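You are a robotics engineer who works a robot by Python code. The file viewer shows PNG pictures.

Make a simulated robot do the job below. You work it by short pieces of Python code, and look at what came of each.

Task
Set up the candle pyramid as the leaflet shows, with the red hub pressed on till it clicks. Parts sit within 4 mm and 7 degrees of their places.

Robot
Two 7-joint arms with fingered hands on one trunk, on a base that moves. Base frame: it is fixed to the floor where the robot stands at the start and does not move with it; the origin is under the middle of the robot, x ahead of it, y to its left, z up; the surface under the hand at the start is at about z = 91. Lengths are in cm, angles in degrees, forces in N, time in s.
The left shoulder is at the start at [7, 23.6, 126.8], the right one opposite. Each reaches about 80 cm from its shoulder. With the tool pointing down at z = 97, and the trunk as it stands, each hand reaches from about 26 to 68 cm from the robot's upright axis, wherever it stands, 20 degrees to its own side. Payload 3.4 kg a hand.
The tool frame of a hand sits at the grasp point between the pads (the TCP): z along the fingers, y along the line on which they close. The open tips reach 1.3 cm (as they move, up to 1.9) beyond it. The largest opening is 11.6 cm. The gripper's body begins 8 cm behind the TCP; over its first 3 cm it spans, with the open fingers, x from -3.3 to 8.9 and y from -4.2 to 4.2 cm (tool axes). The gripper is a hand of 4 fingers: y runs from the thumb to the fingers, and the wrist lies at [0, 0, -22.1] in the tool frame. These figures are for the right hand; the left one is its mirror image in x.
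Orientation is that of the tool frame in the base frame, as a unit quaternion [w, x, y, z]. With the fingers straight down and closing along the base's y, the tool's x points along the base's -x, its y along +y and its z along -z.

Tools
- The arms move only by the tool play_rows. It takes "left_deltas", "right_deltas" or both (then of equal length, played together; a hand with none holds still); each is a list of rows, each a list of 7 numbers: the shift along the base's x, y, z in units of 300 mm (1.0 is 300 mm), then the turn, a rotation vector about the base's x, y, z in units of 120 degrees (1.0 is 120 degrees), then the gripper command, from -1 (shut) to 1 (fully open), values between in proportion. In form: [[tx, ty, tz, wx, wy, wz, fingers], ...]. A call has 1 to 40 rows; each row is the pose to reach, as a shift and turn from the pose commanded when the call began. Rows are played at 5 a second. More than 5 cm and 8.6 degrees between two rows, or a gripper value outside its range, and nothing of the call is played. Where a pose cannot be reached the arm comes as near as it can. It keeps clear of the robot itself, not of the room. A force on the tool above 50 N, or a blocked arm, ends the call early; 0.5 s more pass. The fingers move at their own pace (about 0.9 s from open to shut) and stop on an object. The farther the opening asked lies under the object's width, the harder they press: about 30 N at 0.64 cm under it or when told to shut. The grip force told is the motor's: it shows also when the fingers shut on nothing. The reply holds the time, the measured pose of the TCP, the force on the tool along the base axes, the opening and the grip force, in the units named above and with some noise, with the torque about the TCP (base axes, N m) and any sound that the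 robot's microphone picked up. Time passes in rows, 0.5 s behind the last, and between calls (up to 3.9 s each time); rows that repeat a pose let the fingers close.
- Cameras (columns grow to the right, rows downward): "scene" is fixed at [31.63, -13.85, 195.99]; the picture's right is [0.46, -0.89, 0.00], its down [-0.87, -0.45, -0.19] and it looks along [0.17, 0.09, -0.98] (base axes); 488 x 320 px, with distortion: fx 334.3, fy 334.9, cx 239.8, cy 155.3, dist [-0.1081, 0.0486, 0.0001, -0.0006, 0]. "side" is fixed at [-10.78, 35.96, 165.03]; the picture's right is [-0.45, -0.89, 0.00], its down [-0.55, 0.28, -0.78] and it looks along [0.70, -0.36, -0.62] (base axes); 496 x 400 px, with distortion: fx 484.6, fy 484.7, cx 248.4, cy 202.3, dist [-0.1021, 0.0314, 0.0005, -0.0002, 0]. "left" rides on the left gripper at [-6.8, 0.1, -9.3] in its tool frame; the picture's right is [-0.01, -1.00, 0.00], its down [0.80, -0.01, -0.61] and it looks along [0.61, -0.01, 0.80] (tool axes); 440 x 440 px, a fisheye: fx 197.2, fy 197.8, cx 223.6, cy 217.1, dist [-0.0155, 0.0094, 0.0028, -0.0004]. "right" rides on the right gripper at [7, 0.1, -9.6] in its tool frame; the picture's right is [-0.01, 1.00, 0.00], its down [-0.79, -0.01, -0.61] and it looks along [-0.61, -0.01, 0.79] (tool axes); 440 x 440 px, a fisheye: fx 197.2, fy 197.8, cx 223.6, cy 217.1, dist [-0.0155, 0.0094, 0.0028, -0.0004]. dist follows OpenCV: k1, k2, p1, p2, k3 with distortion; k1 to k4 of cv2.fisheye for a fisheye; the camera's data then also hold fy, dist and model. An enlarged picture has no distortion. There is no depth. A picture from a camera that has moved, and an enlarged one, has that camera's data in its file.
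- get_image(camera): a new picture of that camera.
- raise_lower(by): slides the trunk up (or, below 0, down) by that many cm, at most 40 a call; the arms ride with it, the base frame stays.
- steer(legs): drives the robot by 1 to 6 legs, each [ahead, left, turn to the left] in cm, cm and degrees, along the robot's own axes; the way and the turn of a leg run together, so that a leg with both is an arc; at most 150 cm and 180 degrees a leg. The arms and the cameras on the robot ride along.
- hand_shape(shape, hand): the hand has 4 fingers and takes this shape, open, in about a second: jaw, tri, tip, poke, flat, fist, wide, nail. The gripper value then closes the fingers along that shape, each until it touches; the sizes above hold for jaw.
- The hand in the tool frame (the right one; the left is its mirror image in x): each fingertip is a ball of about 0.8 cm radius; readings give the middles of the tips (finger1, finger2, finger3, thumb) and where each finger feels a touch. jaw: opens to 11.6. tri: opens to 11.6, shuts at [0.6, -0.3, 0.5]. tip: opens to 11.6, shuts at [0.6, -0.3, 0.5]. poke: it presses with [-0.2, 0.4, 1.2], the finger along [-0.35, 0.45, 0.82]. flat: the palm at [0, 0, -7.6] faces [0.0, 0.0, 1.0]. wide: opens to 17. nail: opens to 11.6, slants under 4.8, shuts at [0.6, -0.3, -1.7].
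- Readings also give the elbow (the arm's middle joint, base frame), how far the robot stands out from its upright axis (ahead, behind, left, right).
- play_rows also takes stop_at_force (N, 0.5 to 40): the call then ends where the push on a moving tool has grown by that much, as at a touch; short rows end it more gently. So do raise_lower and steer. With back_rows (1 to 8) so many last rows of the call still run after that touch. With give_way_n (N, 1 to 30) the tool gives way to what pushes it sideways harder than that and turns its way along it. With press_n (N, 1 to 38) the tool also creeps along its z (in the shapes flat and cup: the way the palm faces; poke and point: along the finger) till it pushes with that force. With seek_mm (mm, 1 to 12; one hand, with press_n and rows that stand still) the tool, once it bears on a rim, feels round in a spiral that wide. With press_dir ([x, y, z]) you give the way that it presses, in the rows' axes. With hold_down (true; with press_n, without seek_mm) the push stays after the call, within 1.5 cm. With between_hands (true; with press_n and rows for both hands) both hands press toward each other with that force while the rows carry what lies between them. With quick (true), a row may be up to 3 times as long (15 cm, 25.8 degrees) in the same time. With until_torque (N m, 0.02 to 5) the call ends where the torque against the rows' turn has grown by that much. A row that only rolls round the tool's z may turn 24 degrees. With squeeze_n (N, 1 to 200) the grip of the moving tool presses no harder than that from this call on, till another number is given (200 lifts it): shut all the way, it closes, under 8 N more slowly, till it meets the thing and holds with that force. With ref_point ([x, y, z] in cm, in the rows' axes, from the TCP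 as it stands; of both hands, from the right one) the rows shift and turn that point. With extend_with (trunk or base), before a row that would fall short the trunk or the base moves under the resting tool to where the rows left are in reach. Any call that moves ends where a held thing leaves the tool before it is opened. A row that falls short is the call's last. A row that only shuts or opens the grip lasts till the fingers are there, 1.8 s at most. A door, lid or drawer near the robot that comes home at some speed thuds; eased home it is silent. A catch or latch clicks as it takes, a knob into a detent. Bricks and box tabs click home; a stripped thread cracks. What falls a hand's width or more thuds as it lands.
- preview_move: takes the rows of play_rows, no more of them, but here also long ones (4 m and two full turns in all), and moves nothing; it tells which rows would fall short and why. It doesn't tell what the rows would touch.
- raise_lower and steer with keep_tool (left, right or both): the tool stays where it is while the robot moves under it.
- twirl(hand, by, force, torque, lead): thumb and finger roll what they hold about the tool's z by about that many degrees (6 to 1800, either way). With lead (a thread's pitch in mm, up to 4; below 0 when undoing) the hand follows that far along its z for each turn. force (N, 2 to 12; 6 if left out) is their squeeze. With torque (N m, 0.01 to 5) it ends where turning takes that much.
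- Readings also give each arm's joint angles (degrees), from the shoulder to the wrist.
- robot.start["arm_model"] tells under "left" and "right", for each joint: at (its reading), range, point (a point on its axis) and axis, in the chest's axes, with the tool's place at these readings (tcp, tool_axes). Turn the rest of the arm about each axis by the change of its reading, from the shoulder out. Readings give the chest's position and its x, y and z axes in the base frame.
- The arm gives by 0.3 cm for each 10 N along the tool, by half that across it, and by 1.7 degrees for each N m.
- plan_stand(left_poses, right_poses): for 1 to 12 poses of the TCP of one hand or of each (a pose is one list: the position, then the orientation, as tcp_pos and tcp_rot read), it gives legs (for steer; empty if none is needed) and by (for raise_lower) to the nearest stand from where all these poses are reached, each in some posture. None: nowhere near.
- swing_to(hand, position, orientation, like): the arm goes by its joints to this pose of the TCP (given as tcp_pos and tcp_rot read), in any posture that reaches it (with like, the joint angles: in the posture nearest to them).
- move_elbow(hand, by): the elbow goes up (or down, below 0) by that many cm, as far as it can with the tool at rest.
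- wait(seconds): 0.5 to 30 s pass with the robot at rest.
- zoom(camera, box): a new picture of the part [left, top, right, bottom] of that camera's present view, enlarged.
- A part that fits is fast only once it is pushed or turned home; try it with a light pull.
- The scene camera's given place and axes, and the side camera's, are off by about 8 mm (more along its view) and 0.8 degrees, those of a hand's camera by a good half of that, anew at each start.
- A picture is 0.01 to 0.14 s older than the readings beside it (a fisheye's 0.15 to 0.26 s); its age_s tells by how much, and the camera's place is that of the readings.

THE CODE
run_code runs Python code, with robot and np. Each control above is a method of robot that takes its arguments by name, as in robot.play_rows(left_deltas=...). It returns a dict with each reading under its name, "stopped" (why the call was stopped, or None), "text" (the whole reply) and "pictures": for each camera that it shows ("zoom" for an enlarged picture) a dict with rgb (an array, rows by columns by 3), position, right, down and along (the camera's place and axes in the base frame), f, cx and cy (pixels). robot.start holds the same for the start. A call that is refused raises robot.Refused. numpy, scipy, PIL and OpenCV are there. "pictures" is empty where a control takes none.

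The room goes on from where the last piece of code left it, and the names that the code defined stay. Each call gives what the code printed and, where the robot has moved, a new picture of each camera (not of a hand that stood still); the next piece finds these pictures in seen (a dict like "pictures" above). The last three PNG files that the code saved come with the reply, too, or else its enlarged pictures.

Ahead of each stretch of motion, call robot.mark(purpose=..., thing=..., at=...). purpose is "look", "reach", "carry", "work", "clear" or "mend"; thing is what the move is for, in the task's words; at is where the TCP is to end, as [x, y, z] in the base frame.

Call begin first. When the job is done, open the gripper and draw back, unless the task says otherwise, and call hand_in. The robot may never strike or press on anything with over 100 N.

Request:
begin()

```text
The code runs in /workdir/runs/start0.
time: 0.0
left_tcp_pos: [45.08, 19.96, 116.83]
left_tcp_rot: [-0.001, -0.001, 1.0, 0.0]
left_contact_force: [-0.1, 0.5, -0.2]
left_wrist_torque: [0.01, -0.01, 0.01]
left_finger_gap: 11.61
left_gripper_force: 0.1
left_shape: jaw
left_fingertips: [[-1.86, 6.65, 0.51], [1.95, 6.61, 0.48], [1.91, -6.6, 0.49], [-1.89, -6.64, 0.47]]
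left_joint angles: [103.4, 50.6, -84.6, 104.9, -77.5, 102.9, -33.8]
left_elbow: [25.88, 42.85, 131.75]
right_tcp_pos: [54.43, -16.29, 117.89]
right_tcp_rot: [-0.001, 0.0, 1.0, 0.0]
right_contact_force: [-0.1, -0.1, 0.1]
right_wrist_torque: [-0.01, -0.02, 0.0]
right_finger_gap: 11.61
right_gripper_force: 0.1
right_shape: jaw
right_fingertips: [[1.93, 6.56, 0.5], [-1.96, 6.55, 0.49], [-1.89, -6.62, 0.56], [1.92, -6.66, 0.5]]
right_joint angles: [106.4, 30.8, -90.6, 74.2, -78.5, 101.2, 134.4]
right_elbow: [30.88, -34.92, 134.01]
trunk travel left (down, up): [-77.5, 16.5]
robot x, y, heading: [-0.52, -0.13, 0.3]
stands out: [59.5, 26.3, 49.6, 41.7]
chest position: [0.51, 0.08, 126.85]
chest axes: [[1.0, 0.0, -0.0032], [0.0, 1.0, -0.0003], [0.0032, 0.0003, 1.0]]
at 0 s; pictures: scene, right, left, side
```

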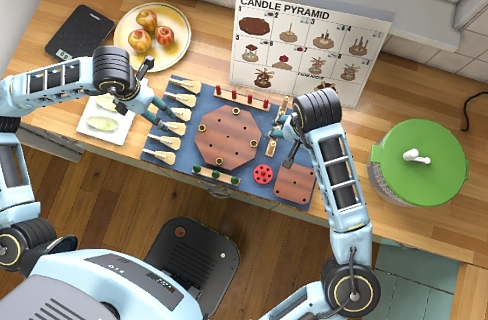

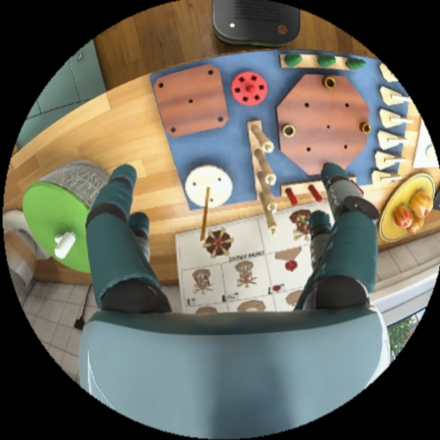

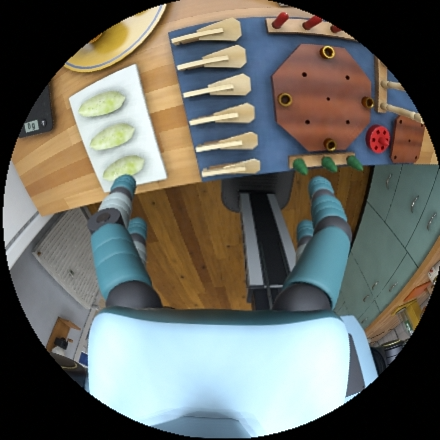

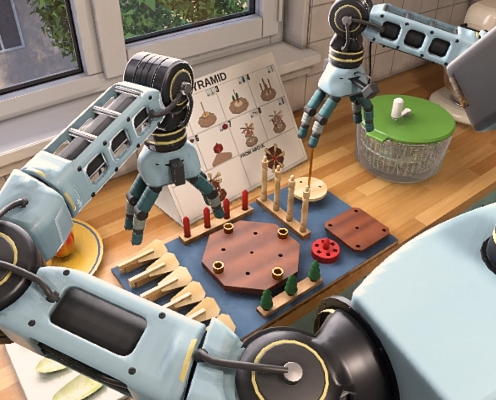

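```python
from PIL import Image
import os
print(os.getcwd())
print(robot.start.keys())
for c,p in robot.start['pictures'].items():
    print(c,{k:v for k,v in p.items() if k!='rgb'})
r=robot.zoom(camera='scene',box=[225,0,395,115])
print({k:v for k,v in r['pictures']['zoom'].items() if k!='rgb'}, r['pictures']['zoom']['rgb'].shape)
Image.fromarray(r['pictures']['zoom']['rgb']).save('a.png')
r=robot.zoom(camera='scene',box=[135,65,325,220])
Image.fromarray(r['pictures']['zoom']['rgb']).save('b.png')
r=robot.zoom(camera='side',box=[180,50,320,200])
Image.fromarray(r['pictures']['zoom']['rgb']).save('c.png')
```

```text
/workdir/runs/start0
dict_keys(['stopped', 'text', 'time', 'left_tcp_pos', 'left_tcp_rot', 'left_contact_force', 'left_wrist_torque', 'left_finger_gap', 'left_gripper_force', 'left_shape', 'left_fingertips', 'left_joint angles', 'left_elbow', 'right_tcp_pos', 'right_tcp_rot', 'right_contact_force', 'right_wrist_torque', 'right_finger_gap', 'right_gripper_force', 'right_shape', 'right_fingertips', 'right_joint angles', 'right_elbow', 'trunk travel left (down, up)', 'robot x, y, heading', 'stands out', 'chest position', 'chest axes', 'pictures', 'arm_model'])
scene {'position': array([ 31.63, -13.85, 195.99]), 'right': array([ 0.4615, -0.8872,  0.    ]), 'down': array([-0.8705, -0.4528, -0.1926]), 'along': array([ 0.1709,  0.0889, -0.9813]), 'f': 334.3, 'cx': 239.8, 'cy': 155.3, 'fy': 334.9, 'dist': array([-1.081e-01,  4.860e-02,  1.000e-04, -6.000e-04,  0.000e+00]), 'model': 'radial', 'age_s': 0.058}
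right {'position': array([ 47.52, -16.21, 127.63]), 'right': array([ 0.0104,  1.    , -0.0017]), 'down': array([ 0.7961, -0.0073,  0.6053]), 'along': array([ 0.6052, -0.0076, -0.7961]), 'f': 197.2, 'cx': 223.6, 'cy': 217.1, 'fy': 197.8, 'dist': array([-0.0155,  0.0094,  0.0028, -0.0004]), 'model': 'fisheye', 'age_s': 0.169}
left {'position': array([ 51.87,  20.14, 126.15]), 'right': array([ 0.0106, -0.9999,  0.0013]), 'down': array([-0.7941, -0.0077,  0.6078]), 'along': array([-0.6078, -0.0075, -0.7941]), 'f': 197.2, 'cx': 223.6, 'cy': 217.1, 'fy': 197.8, 'dist': array([-0.0155,  0.0094,  0.0028, -0.0004]), 'model': 'fisheye', 'age_s': 0.178}
side {'position': array([-10.78,  35.96, 165.03]), 'right': array([-0.4546, -0.8907,  0.    ]), 'down': array([-0.5535,  0.2825, -0.7834]), 'along': array([ 0.6978, -0.3562, -0.6215]), 'f': 484.6, 'cx': 248.4, 'cy': 202.3, 'fy': 484.7, 'dist': array([-0.1021,  0.0314,  0.0005, -0.0002,  0.    ]), 'model': 'radial', 'age_s': 0.037}
{'position': array([ 31.63, -13.85, 195.99]), 'right': array([ 0.4615, -0.8872,  0.    ]), 'down': array([-0.8705, -0.4528, -0.1926]), 'along': array([ 0.1709,  0.0889, -0.9813]), 'f': 884.5, 'cx': 49.7, 'cy': 427.5, 'age_s': 0.058} (321, 488, 3)
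at 0 s; pictures: a.png, b.png, c.png
```

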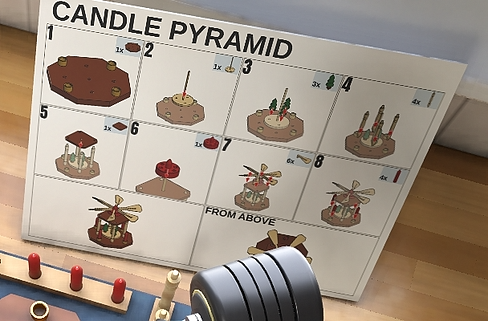

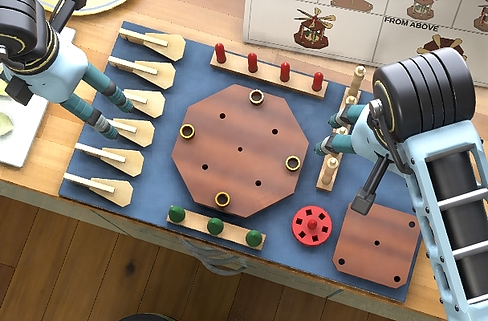

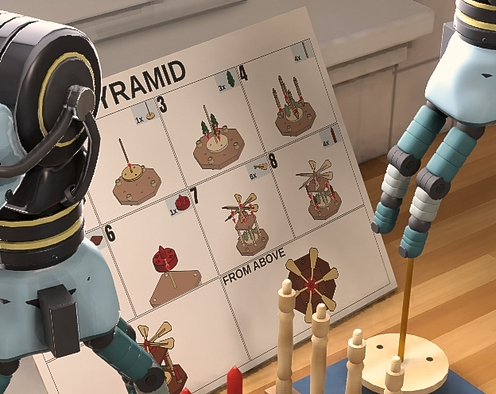

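```python
def Z(cam,box,name=None,scale=2):
    r=robot.zoom(camera=cam,box=box)
    p=r['pictures']['zoom']
    im=Image.fromarray(p['rgb'])
    if name:
        im.resize((im.width*scale,im.height*scale),Image.LANCZOS).save(name)
    return p
p=Z('scene',[232,0,313,53],'a.png')
p=Z('scene',[305,12,386,65],'b.png')
p=Z('scene',[228,38,309,91],'c.png')
```

```text
at 0 s; pictures: a.png, b.png, c.png
```

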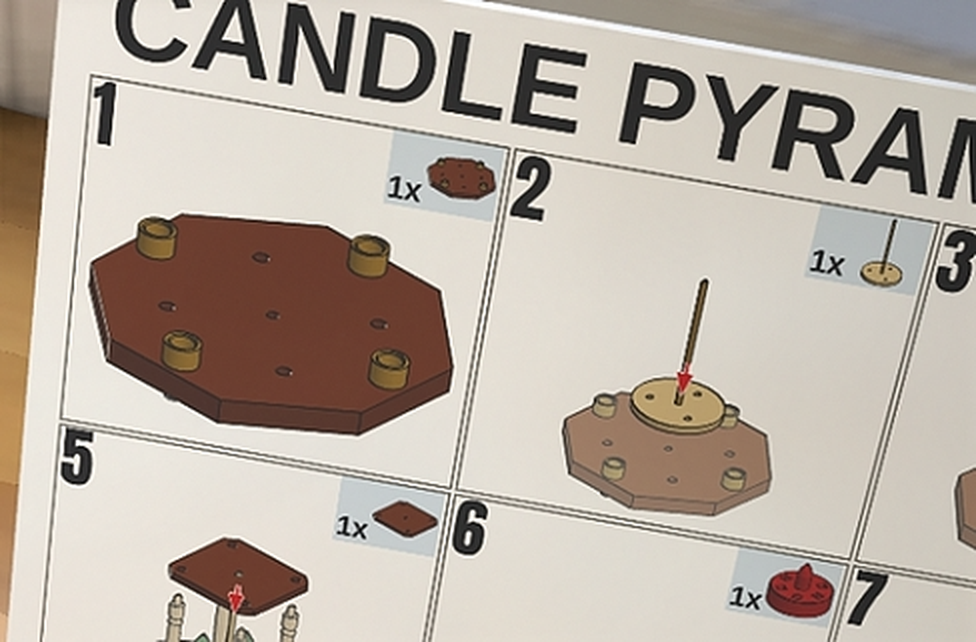

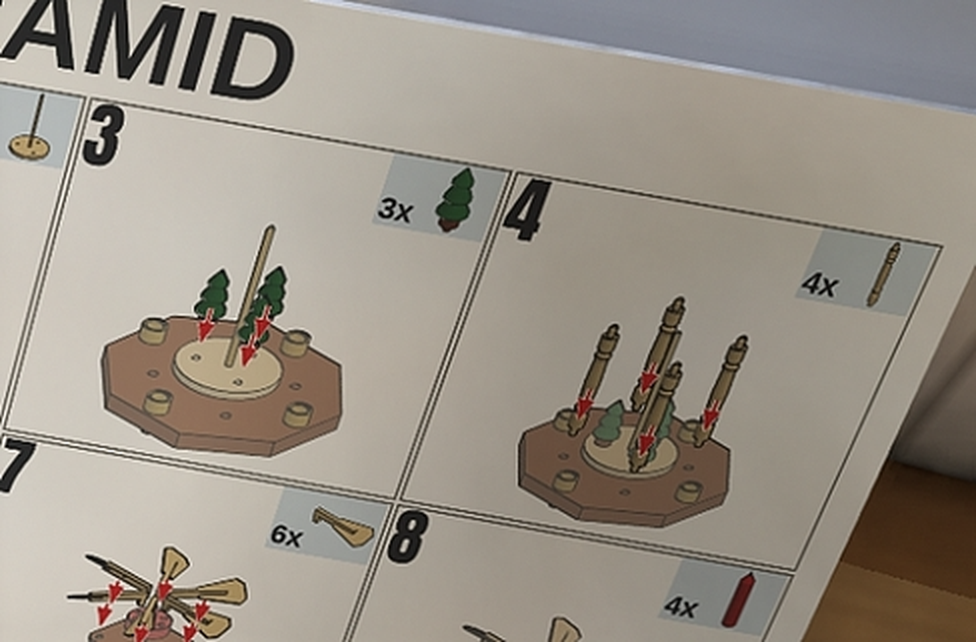

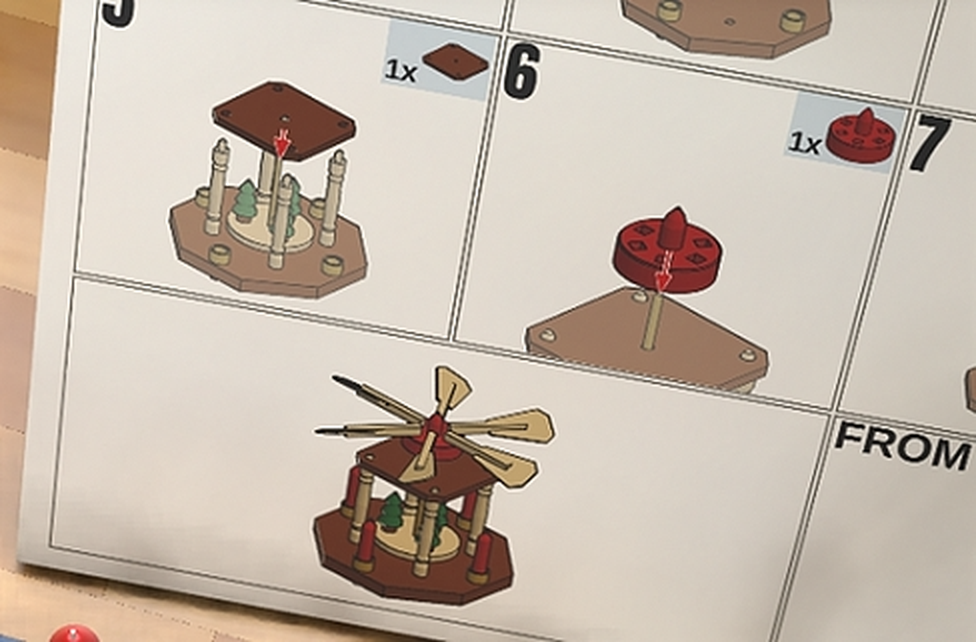

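```python
p=Z('scene',[295,45,376,98],'a.png')
p=Z('side',[230,95,313,162],'b.png')
p=Z('side',[225,135,308,202],'c.png')
```

```text
at 0 s; pictures: a.png, b.png, c.png
```

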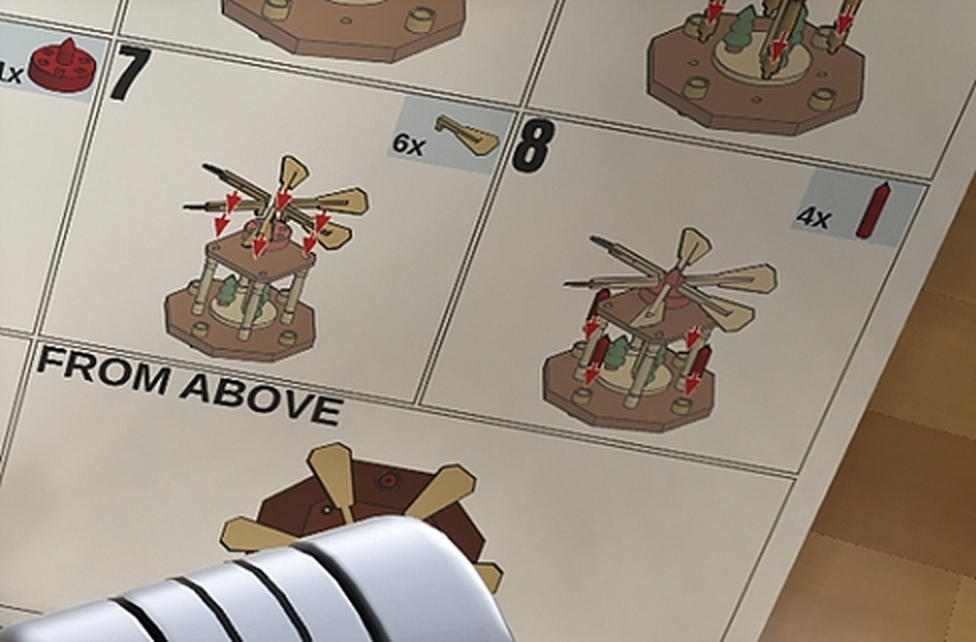

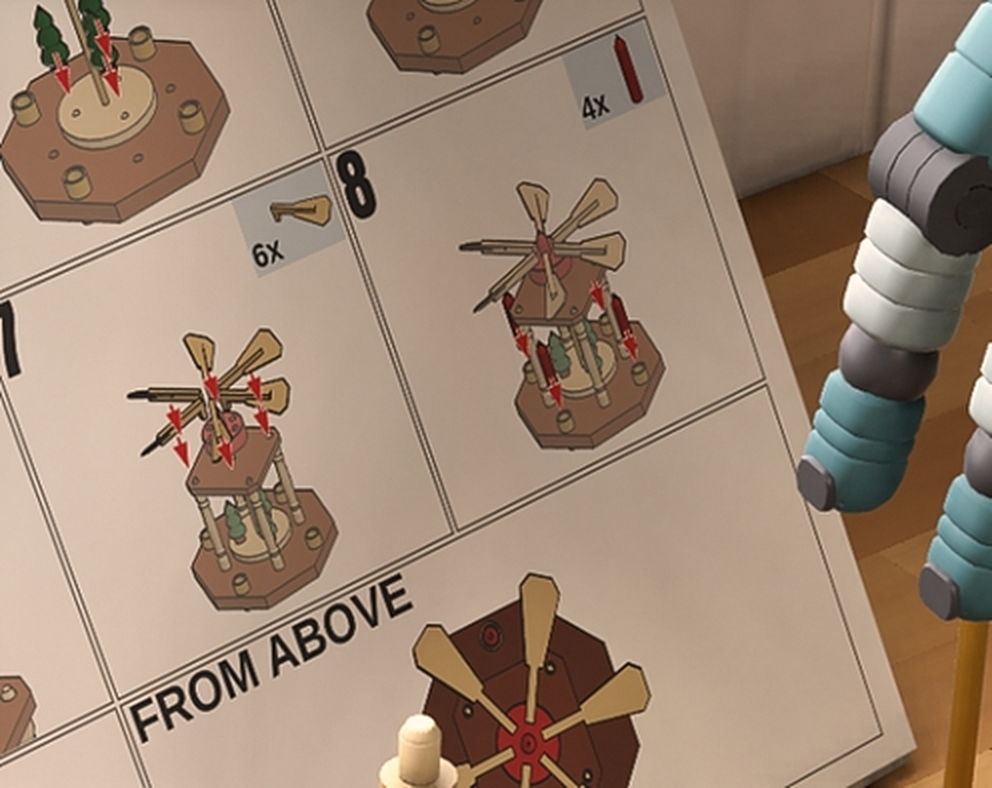

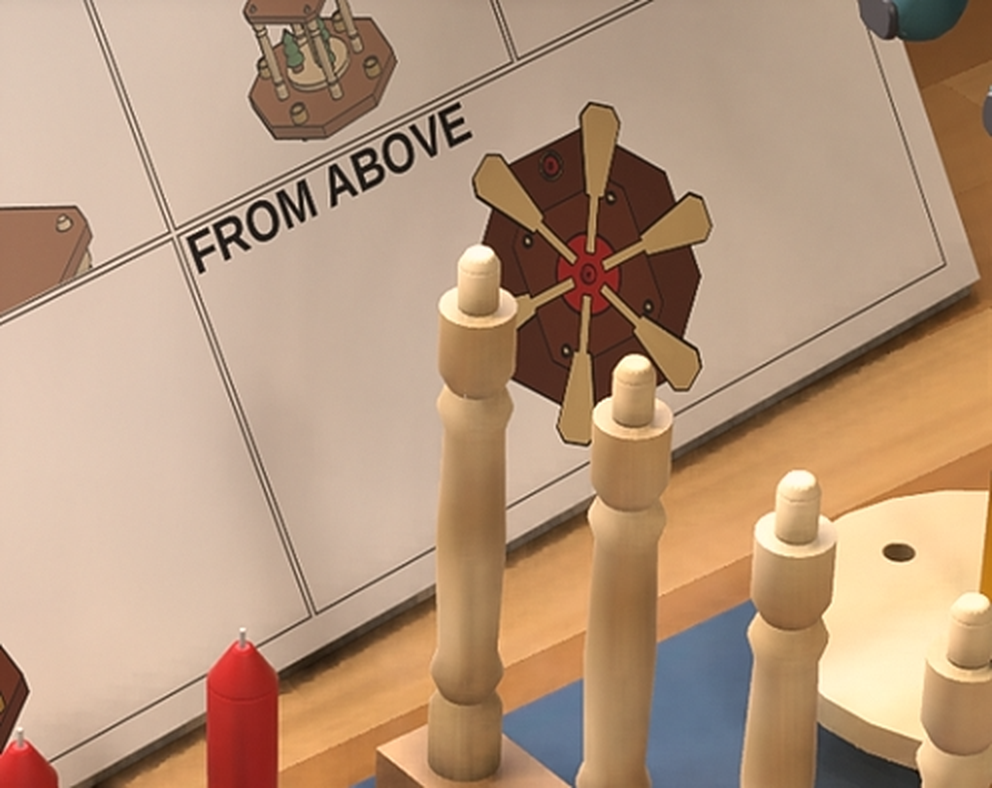

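```python
p=Z('side',[195,195,315,305],'a.png')
p=Z('side',[250,135,400,275],'b.png')
p=Z('side',[105,230,245,345],'c.png')
```

```text
at 0 s; pictures: a.png, b.png, c.png
```

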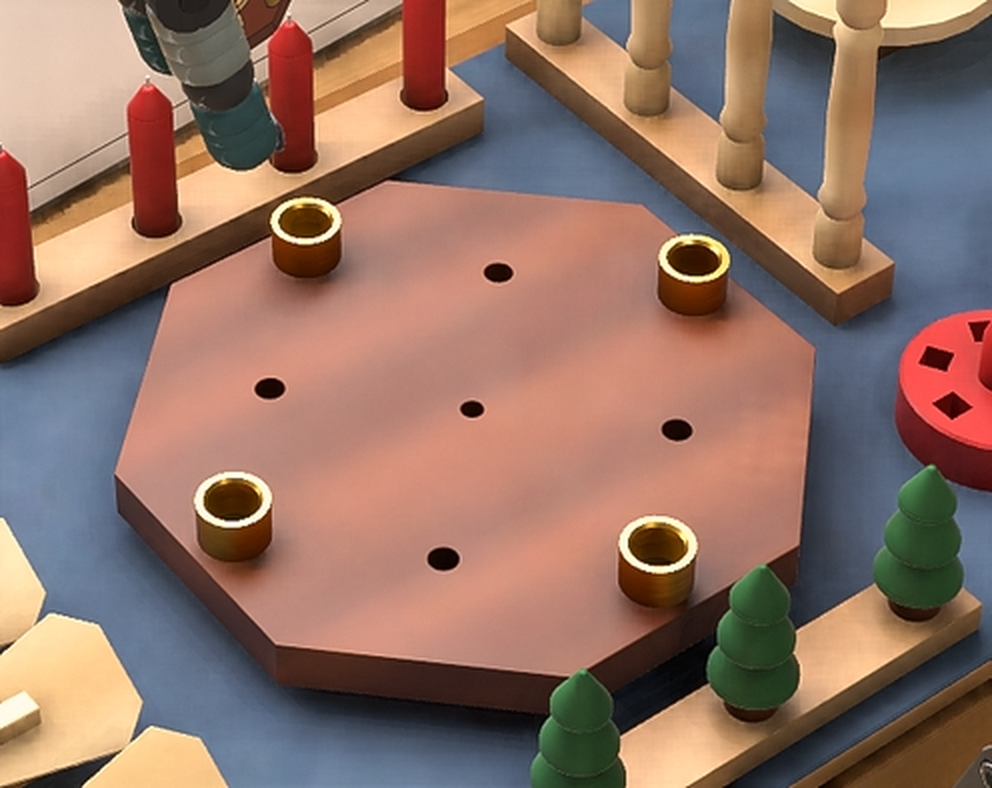

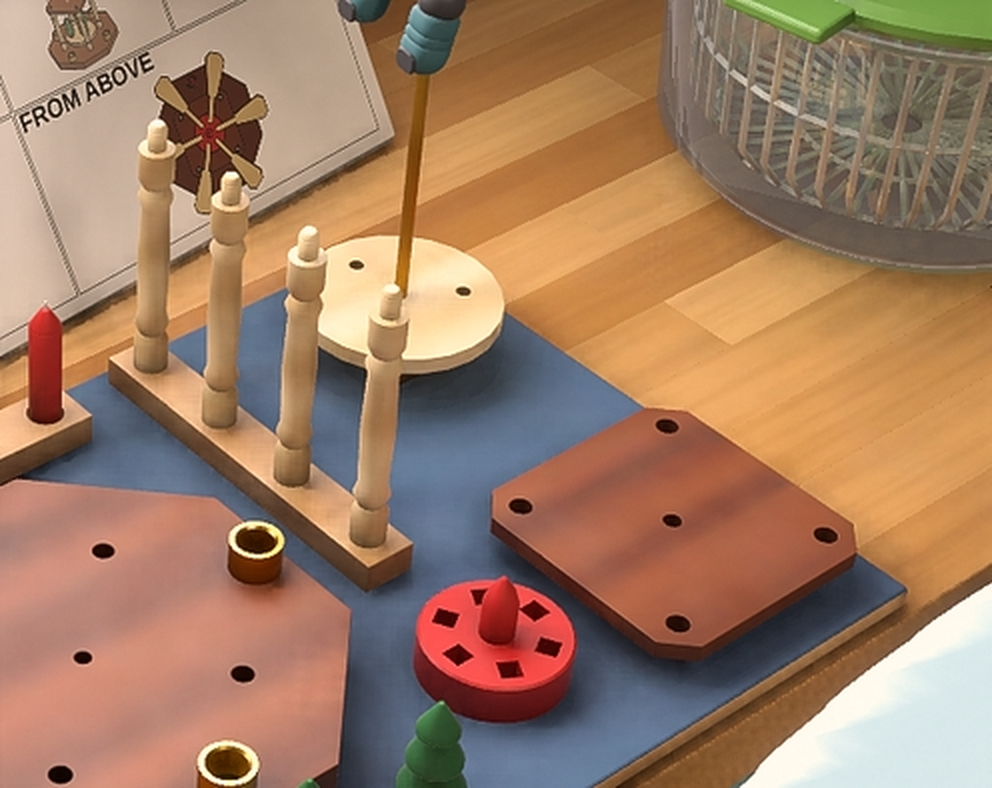

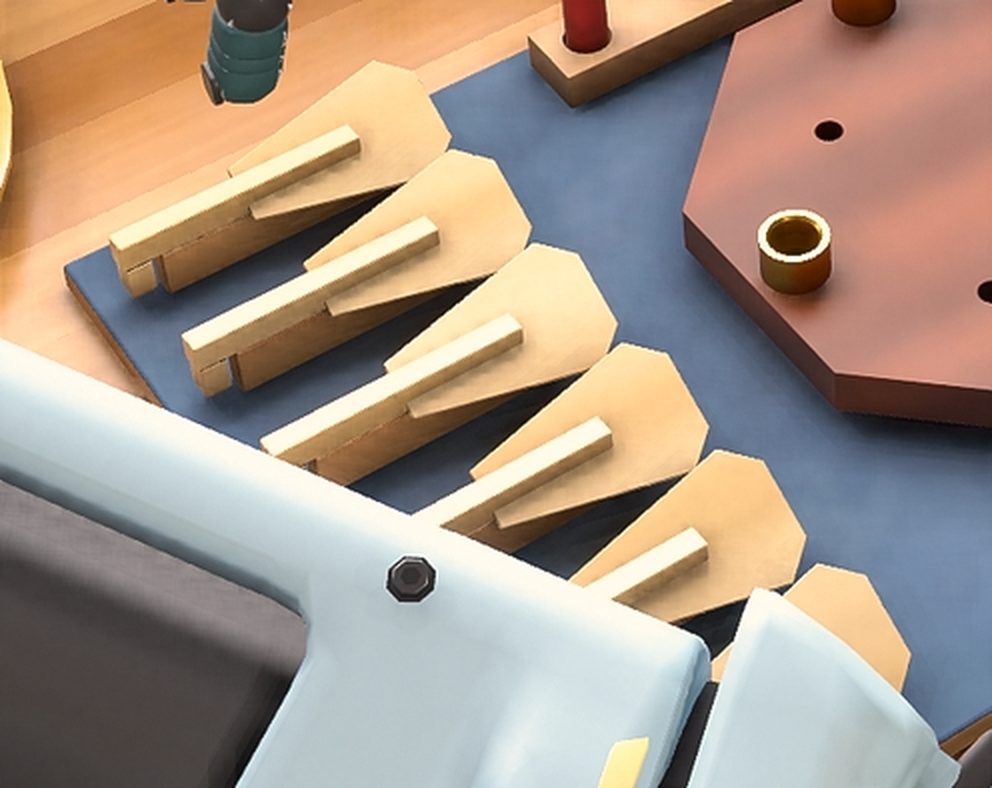

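```python
p=Z('right',[145,50,295,250],'a.png')
p=Z('left',[160,10,300,185],'b.png')
p=Z('left',[260,0,430,185],'c.png')
```

```text
at 0 s; pictures: a.png, b.png, c.png
```

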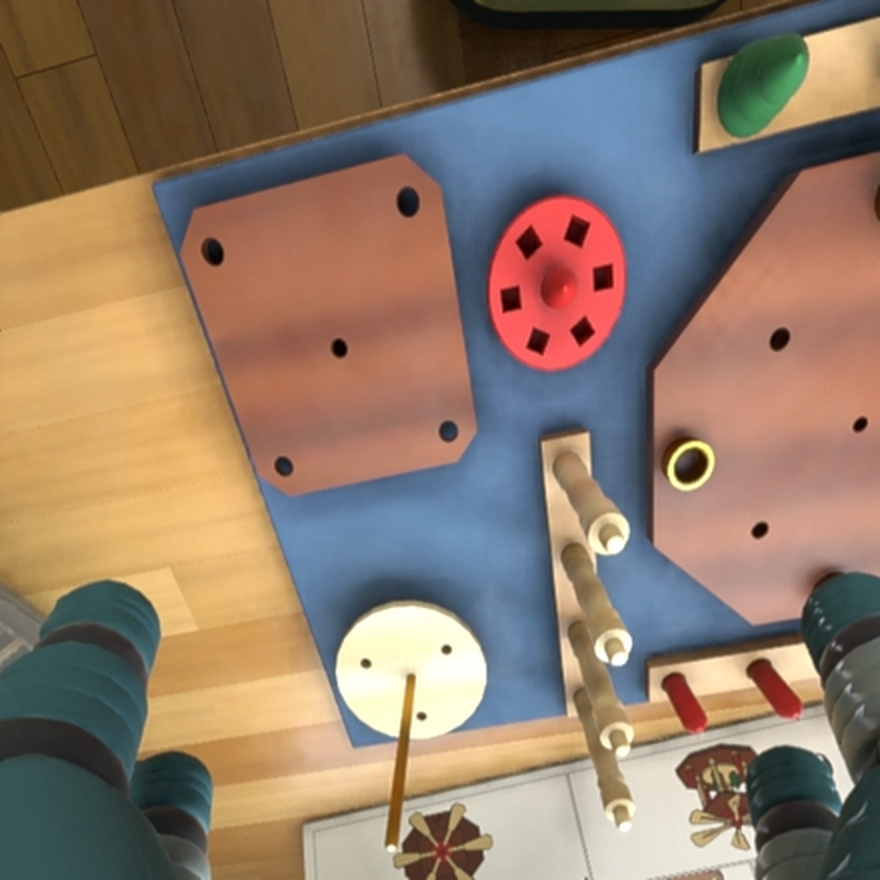

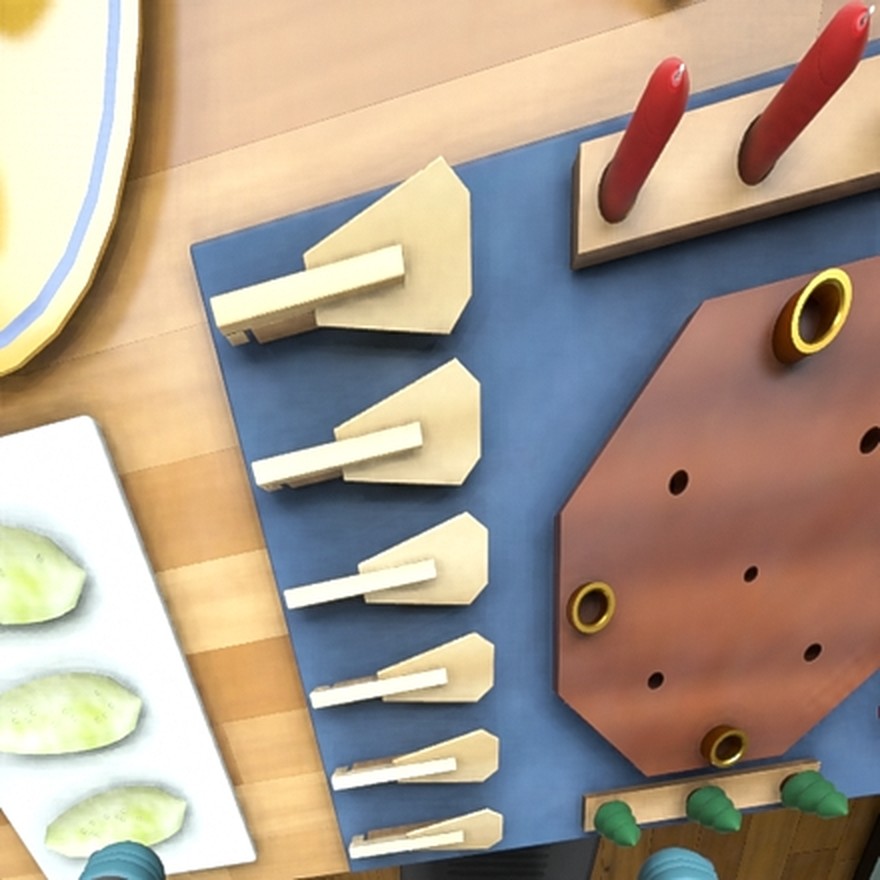

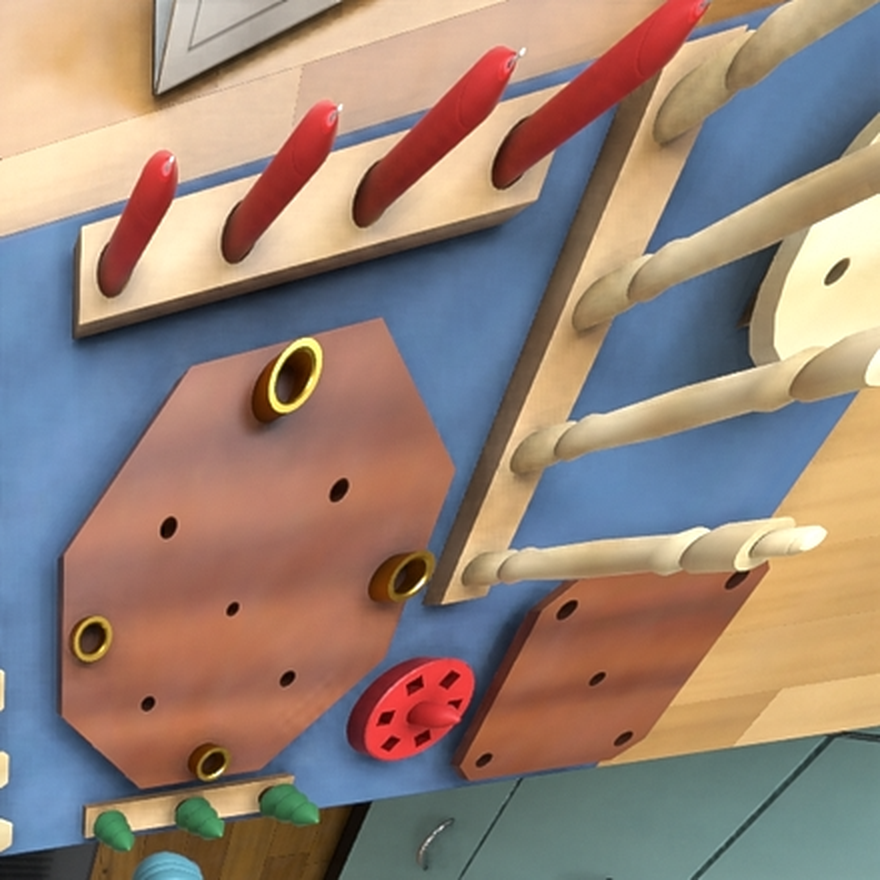

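```python
for cam,box in [('right',[145,50,295,250]),('right',[180,80,260,160]),('left',[260,0,430,185]),('left',[280,60,360,140]),('side',[105,230,245,345])]:
    r=robot.zoom(camera=cam,box=box)
    p=r['pictures']['zoom']
    print(cam,box,{k:v for k,v in p.items() if k!='rgb'},p['rgb'].shape)
    print(r['text'])
print(robot.start['arm_model'])
print(os.listdir('.'))
```

```text
right [145, 50, 295, 250] {'position': array([ 47.52, -16.21, 127.63]), 'right': array([ 0.0104,  1.    , -0.0017]), 'down': array([ 0.7961, -0.0073,  0.6053]), 'along': array([ 0.6052, -0.0076, -0.7961]), 'f': 311.5, 'cx': 229.3, 'cy': 384.4, 'age_s': 0.169} (440, 440, 3)
1.58 times; it has an f, cx and cy of its own
right [180, 80, 260, 160] {'position': array([ 47.52, -16.21, 127.63]), 'right': array([ 0.0104,  1.    , -0.0017]), 'down': array([ 0.7961, -0.0073,  0.6053]), 'along': array([ 0.6052, -0.0076, -0.7961]), 'f': 788.6, 'cx': 238.1, 'cy': 674.2, 'age_s': 0.169} (440, 440, 3)
4.00 times; it has an f, cx and cy of its own
left [260, 0, 430, 185] {'position': array([ 51.87,  20.14, 126.15]), 'right': array([ 0.0106, -0.9999,  0.0013]), 'down': array([-0.7941, -0.0077,  0.6078]), 'along': array([-0.6078, -0.0075, -0.7941]), 'f': 222.4, 'cx': -37.1, 'cy': 476.8, 'age_s': 0.178} (440, 440, 3)
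1.13 times; it has an f, cx and cy of its own
left [280, 60, 360, 140] {'position': array([ 51.87,  20.14, 126.15]), 'right': array([ 0.0106, -0.9999,  0.0013]), 'down': array([-0.7941, -0.0077,  0.6078]), 'along': array([-0.6078, -0.0075, -0.7941]), 'f': 484.9, 'cx': -137.0, 'cy': 645.9, 'age_s': 0.178} (440, 440, 3)
2.46 times; it has an f, cx and cy of its own
side [105, 230, 245, 345] {'position': array([-10.78,  35.96, 165.03]), 'right': array([-0.4546, -0.8907,  0.    ]), 'down': array([-0.5535,  0.2825, -0.7834]), 'along': array([ 0.6978, -0.3562, -0.6215]), 'f': 1628.1, 'cx': 498.7, 'cy': -93.3, 'age_s': 0.037} (394, 496, 3)
3.36 times; it has an f, cx and cy of its own
{'left': {'at': [103.45, 50.59, -84.57, 104.9, -77.52, 102.85, -33.79], 'range': [[-66.0, 170.0], [-23.0, 147.0], [-147.0, 147.0], [2.0, 144.0], [-164.0, 164.0], [-115.0, 115.0], [-172.0, 172.0]], 'point': [[6.6, 16.88, 0.03], [6.6, 23.57, 0.04], [11.66, 29.91, 1.27], [25.55, 42.89, 4.92], [33.06, 36.7, 7.72], [44.25, 20.0, 12.37], [44.28, 20.0, 6.87]], 'axis': [[0.0, -1.0, -0.0003], [-0.2356, -0.0003, 0.9718], [-0.617, -0.7726, -0.1498], [0.3056, -0.0598, -0.9503], [-0.5421, 0.8095, -0.2253], [0.8303, 0.5573, 0.0045], [-0.0054, -0.0001, 1.0]], 'slides': [False, False, False, False, False, False, False], 'tcp': [44.37, 20.0, -9.77], 'tool_axes': [[-1.0, -0.0013, -0.0054], [-0.0013, 1.0, 0.0001], [0.0054, 0.0001, -1.0]]}, 'right': {'at': [106.39, 30.85, -90.62, 74.2, -78.53, 101.16, 134.39], 'range': [[-66.0, 170.0], [-23.0, 147.0], [-147.0, 147.0], [2.0, 144.0], [-164.0, 164.0], [-115.0, 115.0], [-172.0, 172.0]], 'point': [[6.6, -16.95, 0.03], [6.6, -23.64, 0.02], [13.35, -27.85, 2.03], [30.52, -35.21, 7.11], [39.21, -30.63, 9.59], [53.65, -16.46, 13.67], [53.68, -16.46, 8.17]], 'axis': [[0.0, -1.0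, -0.0003], [0.2851, 0.0003, -0.9585], [0.8229, -0.5128, 0.2447], [-0.2798, 0.0091, 0.96], [0.6999, 0.6864, 0.1975], [-0.6997, 0.7145, -0.0035], [0.0053, 0.0004, -1.0]], 'slides': [False, False, False, False, False, False, False], 'tcp': [53.77, -16.45, -8.48], 'tool_axes': [[-1.0, -0.0001, -0.0053], [-0.0001, 1.0, 0.0004], [0.0053, 0.0004, -1.0]]}}
['now.json', '.link', '.new', 'a.png', '.mark', 'c.png', '.shown', 'printed.txt', 'pics', 'b.png']
at 0 s; pictures: 019_zoom.png, 020_zoom.png, 021_zoom.png
```

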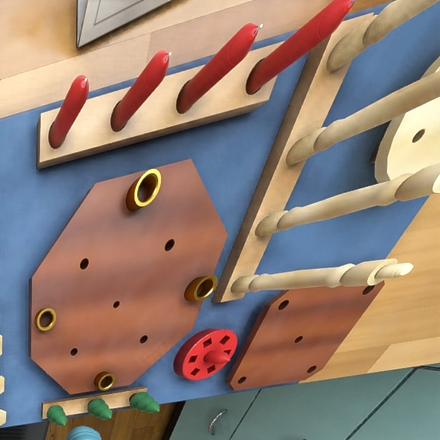

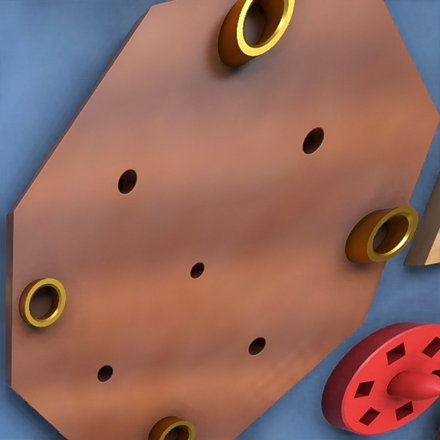

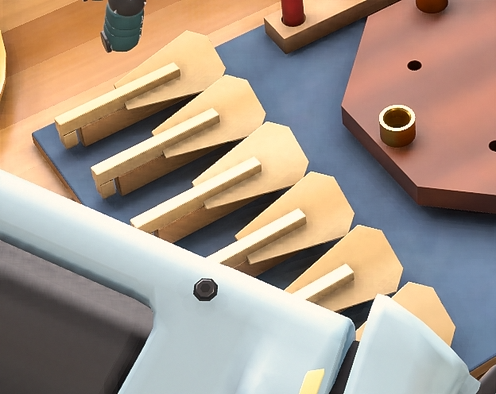

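```python
src = r'''
import numpy as np, cv2
from PIL import Image, ImageDraw
from scipy.spatial.transform import Rotation as Rot
from scipy.optimize import least_squares
from scipy import ndimage as ndi
np.set_printoptions(precision=3,suppress=True,linewidth=150)
def camR(p):
    R=np.array([p['right'],p['down'],p['along']],float).T
    U,_,Vt=np.linalg.svd(R); return U@Vt
def proj(p,X):
    X=np.asarray(X,float); one=X.ndim==1; X=np.atleast_2d(X)
    c=(X-p['position'])@camR(p)
    m=p.get('model'); fy=p.get('fy',p['f'])
    if m=='fisheye':
        r=np.hypot(c[:,0],c[:,1])+1e-12; th=np.arctan2(r,c[:,2]); k=p['dist']
        td=th*(1+k[0]*th**2+k[1]*th**4+k[2]*th**6+k[3]*th**8)
        x=c[:,0]/r*td; y=c[:,1]/r*td
    else:
        x=c[:,0]/c[:,2]; y=c[:,1]/c[:,2]
        if m=='radial':
            k=p['dist']; r2=x*x+y*y; s=1+k[0]*r2+k[1]*r2**2+k[4]*r2**3
            x,y=x*s+2*k[2]*x*y+k[3]*(r2+2*x*x), y*s+k[2]*(r2+2*y*y)+2*k[3]*x*y
    o=np.stack([p['f']*x+p['cx'],fy*y+p['cy']],1)
    return o[0] if one else o
def rayc(p,uv):
    m=p.get('model'); fy=p.get('fy',p['f'])
    K=np.array([[p['f'],0,p['cx']],[0,fy,p['cy']],[0,0,1.]])
    q=np.array(uv,float).reshape(1,1,2)
    if m=='fisheye': x,y=cv2.fisheye.undistortPoints(q,K,np.array(p['dist'],float))[0,0]
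    elif m=='radial': x,y=cv2.undistortPoints(q,K,np.array(p['dist'],float))[0,0]
    else: x,y=(uv[0]-p['cx'])/p['f'],(uv[1]-p['cy'])/fy
    d=np.array([x,y,1.]); return d/np.linalg.norm(d)
def ray(p,uv): return camR(p)@rayc(p,uv)
def onz(p,uv,z):
    d=ray(p,uv); return p['position']+d*(z-p['position'][2])/d[2]
def tri(obs):
    A=np.zeros((3,3)); b=np.zeros(3)
    for p,uv in obs:
        d=ray(p,uv); M=np.eye(3)-np.outer(d,d); A+=M; b+=M@p['position']
    X=np.linalg.solve(A,b)
    res=[np.linalg.norm(np.cross(X-p['position'],ray(p,uv))) for p,uv in obs]
    return X,np.array(res)
def big(p,scale=2):
    im=Image.fromarray(p['rgb']); return im.resize((im.width*scale,im.height*scale),Image.LANCZOS)
def s2(u,v,scale=2): return np.array([(u+.5)/scale-.5,(v+.5)/scale-.5])
'''
open('/workdir/lib.py','w').write(src); exec(src)
RAW=dict(robot.start['pictures'])
ps=Z('side',[195,195,315,305])
pl=Z('left',[280,60,360,140])
pc=Z('scene',[185,95,270,175],'a.png')
pr=Z('right',[270,70,380,180],'b.png')
for n,a,b in [('c',(472,409),(197.5,270)),('fr',(498,272),(313,140)),('fl',(269,388),(128,181)),('nl',(443,558),(105,373)),('nr',(677,429),(257,346))]:
    print(n,tri([(ps,s2(*a)),(pl,b)]))
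```

```text
c (array([52.25 ,  3.188, 95.5  ]), array([0.17, 0.17]))
fr (array([56.858, -0.006, 95.645]), array([0.27, 0.27]))
fl (array([55.377,  8.049, 95.885]), array([0.064, 0.064]))
nl (array([47.645,  6.407, 95.336]), array([0.096, 0.096]))
nr (array([49.034, -1.701, 95.245]), array([0.238, 0.238]))
at 0 s; pictures: a.png, b.png
```

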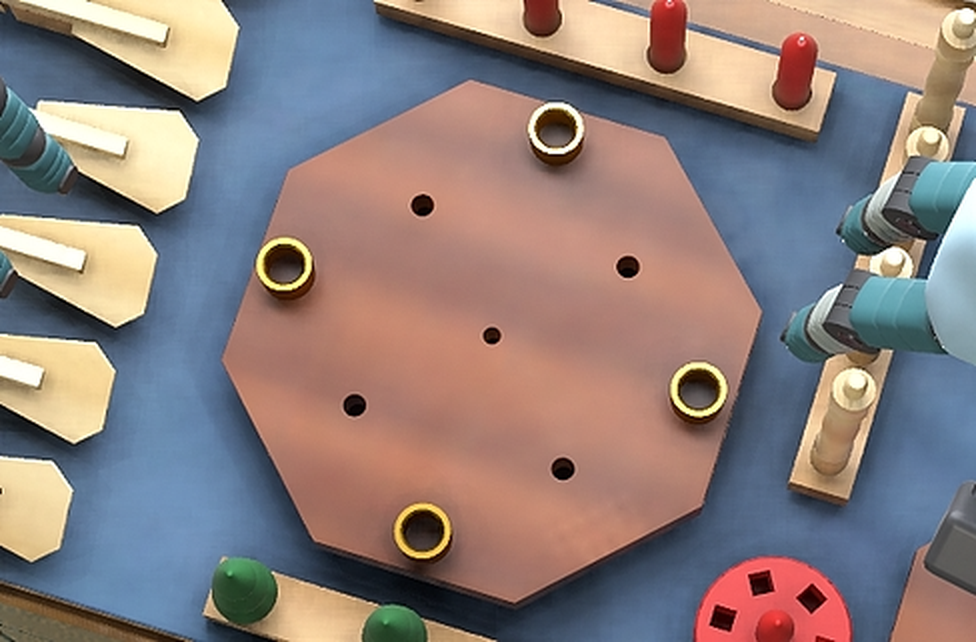

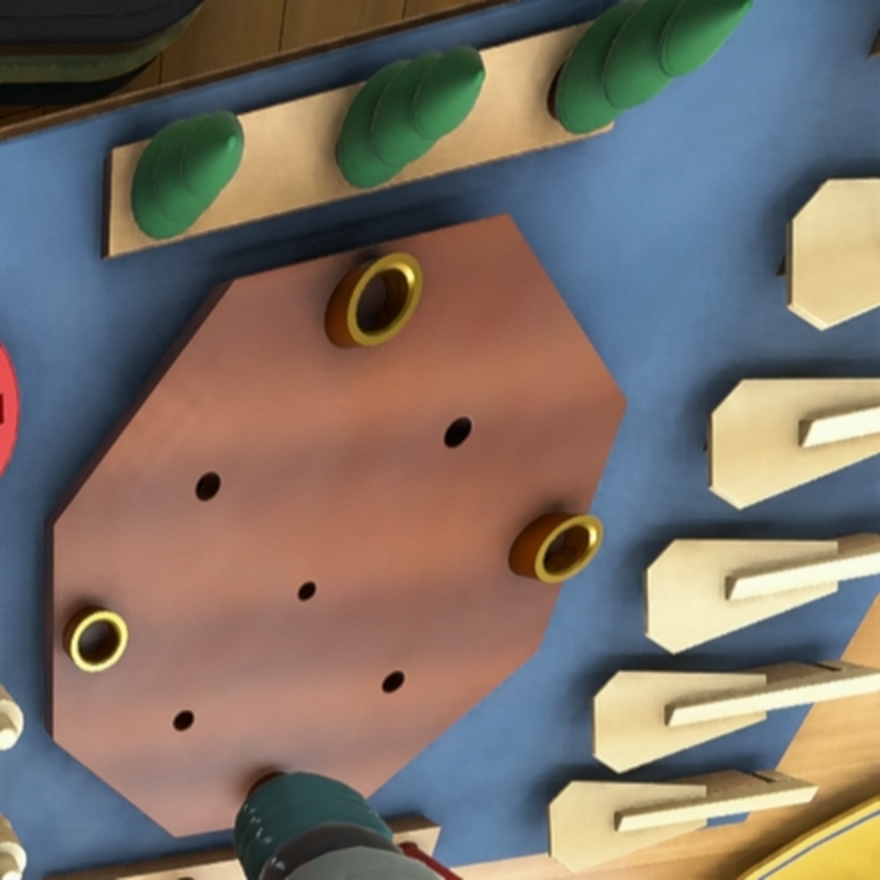

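```python
src = r'''
CAMSZ={'scene':(488,320),'side':(496,400),'left':(440,440),'right':(440,440)}
def zoomat(cam,raw,X,half=None,mag=6):
    uv=proj(raw,X); W,H=CAMSZ[cam]
    hw=W/mag/2; hh=H/mag/2
    u=np.clip(uv[0],hw,W-hw); v=np.clip(uv[1],hh,H-hh)
    box=[int(round(u-hw)),int(round(v-hh)),int(round(u+hw)),int(round(v+hh))]
    return robot.zoom(camera=cam,box=box)['pictures']['zoom']
def blob(p,uv,rad,search=None,ch=0):
    # dark blob near uv with radius about rad px: returns centre, ellipse
    g=p['rgb'][:,:,ch].astype(np.float32)
    search=search or rad*1.5
    a=cv2.GaussianBlur(g,(0,0),max(rad*.5,.8)); b=cv2.GaussianBlur(g,(0,0),max(rad*1.6,2))
    yy,xx=np.mgrid[:g.shape[0],:g.shape[1]]
    m=(xx-uv[0])**2+(yy-uv[1])**2<search**2
    if not m.any(): return None
    s=np.where(m,a-b,1e9); v,u=np.unravel_index(np.argmin(s),s.shape)
    d=np.hypot(xx-u,yy-v)
    bg=np.median(g[(d>rad*1.5)&(d<rad*2.1)]); fg=np.median(g[d<max(rad*.5,1.1)])
    if bg-fg<15: return None
    k=4; R=int(rad*2.2)+2
    sub=cv2.getRectSubPix(g,(2*R+1,2*R+1),(float(u),float(v)))
    sub=cv2.resize(sub,None,fx=k,fy=k,interpolation=cv2.INTER_CUBIC)
    lab,n=ndi.label(sub<fg+(bg-fg)*.6)
    l=lab[lab.shape[0]//2,lab.shape[1]//2]
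    if l==0: return None
    mk=ndi.binary_fill_holes(lab==l); ys,xs=np.nonzero(mk)
    xs=(xs+.5)/k-.5-R+u; ys=(ys+.5)/k-.5-R+v
    c=np.array([xs.mean(),ys.mean()]); ev=np.linalg.eigvalsh(np.cov(xs,ys))
    return c,2*np.sqrt(ev)
def crop(p,uv,R=40,out=160,marks=()):
    s=cv2.getRectSubPix(p['rgb'],(2*R+1,2*R+1),(float(uv[0]),float(uv[1])))
    s=cv2.resize(s,(out,out),interpolation=cv2.INTER_CUBIC)
    k=out/(2*R+1)
    for m in [uv]+list(marks):
        q=((np.array(m)-uv+R+.5)*k-.5)
        cv2.drawMarker(s,(int(round(q[0])),int(round(q[1]))),(0,255,255),cv2.MARKER_CROSS,9,1)
    return s
def sheet(ims,name,n=6):
    h,w=ims[0].shape[:2]; rows=(len(ims)+n-1)//n
    S=np.zeros((rows*h,n*w,3),np.uint8)
    for i,a in enumerate(ims): S[i//n*h:i//n*h+h,i%n*w:i%n*w+w]=a
    Image.fromarray(S).save(name)
'''
open('/workdir/lib.py','a').write(src); exec(src)
G={'c':(52.25,3.19,95.5),'fr':(56.86,0,95.6),'fl':(55.4,8.05,95.8),'nl':(47.65,6.4,95.3),'nr':(49.03,-1.7,95.25)}
pr0=Z('right',[145,50,295,250]); ps0=Z('side',[250,135,400,275])
for n,a,b in [('pc',(339,348),(672,520)),('pnr',(212,251),(825,535)),('pnl',(408,201),(677,623)),('pfl',(448,431),(520,506)),('pfr',(284,466),(666,426)),('t1',(366,663),(463,291)),('t2',(421,716),(356,265))]:
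    X,res=tri([(pr0,s2(*a)),(ps0,s2(*b))]); G[n]=X; print(n,X,res)
G['t3']=onz(pr0,s2(446,650),G['t1'][2])
OBS=[]; ims=[]
for n,X in G.items():
    for cam in ['scene','side','left','right']:
        p=zoomat(cam,RAW[cam],X)
        uv=proj(p,X); dist=((X-p['position'])@camR(p))[2]
        rad=0.35*p['f']/dist
        b=blob(p,uv,rad,search=1.5*p['f']/dist)
        if b is None: print(n,cam,'none'); ims.append(crop(p,uv)); continue
        print(n,cam,b[0]-uv,b[1]*2*dist/p['f'])
        OBS.append((n,cam,p,b[0])); ims.append(crop(p,b[0]))
sheet(ims,'a.png',8)
```

```text
pc [ 49.296 -21.527  94.79 ] [0.013 0.013]
pnr [ 45.949 -26.335  94.706] [0.037 0.037]
pnl [ 44.558 -18.22   94.669] [0.025 0.025]
pfl [ 52.646 -16.759  94.77 ] [0.111 0.111]
pfr [ 53.971 -24.738  94.95 ] [0.023 0.023]
t1 [ 64.055 -21.567  96.142] [0.173 0.173]
t2 [ 67.839 -18.627  95.94 ] [0.265 0.265]
c scene none
c side [ 3.538 -3.183] [0.487 0.688]
c left [-4.51   0.004] [0.574 0.899]
c right [-26.748   3.483] [0.563 0.823]
fr scene none
fr side [ 5.549 -5.902] [0.587 0.88 ]
fr left [-4.244  0.893] [0.722 1.306]
fr right [-33.813   3.826] [0.734 0.975]
fl scene none
fl side [ 2.405 -2.021] [0.616 0.879]
fl left [-1.728  0.552] [0.773 1.184]
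fl right [-32.344   3.054] [0.661 1.043]
nl scene [30.401 12.391] [0.874 0.899]
nl side [ 2.491 -1.606] [0.656 0.889]
nl left [-2.814 -0.131] [0.756 1.026]
nl right [-11.178   1.15 ] [0.694 1.141]
nr scene [34.582 12.198] [0.899 0.909]
nr side [ 4.693 -4.397] [0.627 0.889]
nr left [-5.805 -0.147] [0.703 1.139]
nr right [-20.037   3.436] [0.783 1.085]
pc scene none
pc side [-0.193  0.908] [0.5   0.782]
pc left [-10.643   1.009] [0.517 1.22 ]
pc right [0.101 0.023] [0.717 0.877]
pnr scene none
pnr side [1.723 0.308] [0.603 0.973]
pnr left [-8.148  0.106] [0.599 1.459]
pnr right [1.418 1.332] [0.86  1.192]
pnl scene [30.568 15.53 ] [0.955 0.975]
pnl side [0.291 1.028] [0.639 0.971]
pnl left [-7.158  0.292] [0.632 1.34 ]
pnl right [-0.558  0.425] [0.899 1.209]
pfl scene [-7.35  28.118] [0.577 2.001]
pfl side [-1.811  0.012] [0.61  0.959]
pfl left [-12.895   2.791] [0.661 1.504]
pfl right [-1.534 -1.943] [0.917 1.027]
pfr scene none
pfr side [0.46  0.258] [0.58  0.962]
pfr left [-15.137   2.074] [0.63  1.515]
pfr right [-0.913  0.144] [0.861 1.036]
t1 scene none
t1 side [-3.245 -1.499] [0.401 0.685]
t1 left none
t1 right [-4.029 -3.444] [0.574 0.664]
t2 scene [-16.757 -21.288] [0.895 2.067]
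t2 side [-4.858 -3.451] [0.395 0.676]
t2 left none
t2 right [-3.11  -6.448] [0.556 0.659]
t3 scene [ -4.395 -10.208] [0.558 2.348]
t3 side [  4.566 -26.035] [0.817 1.506]
t3 left none
t3 right [ 1.044 -0.36 ] [0.589 0.651]
at 0 s; pictures: a.png
```

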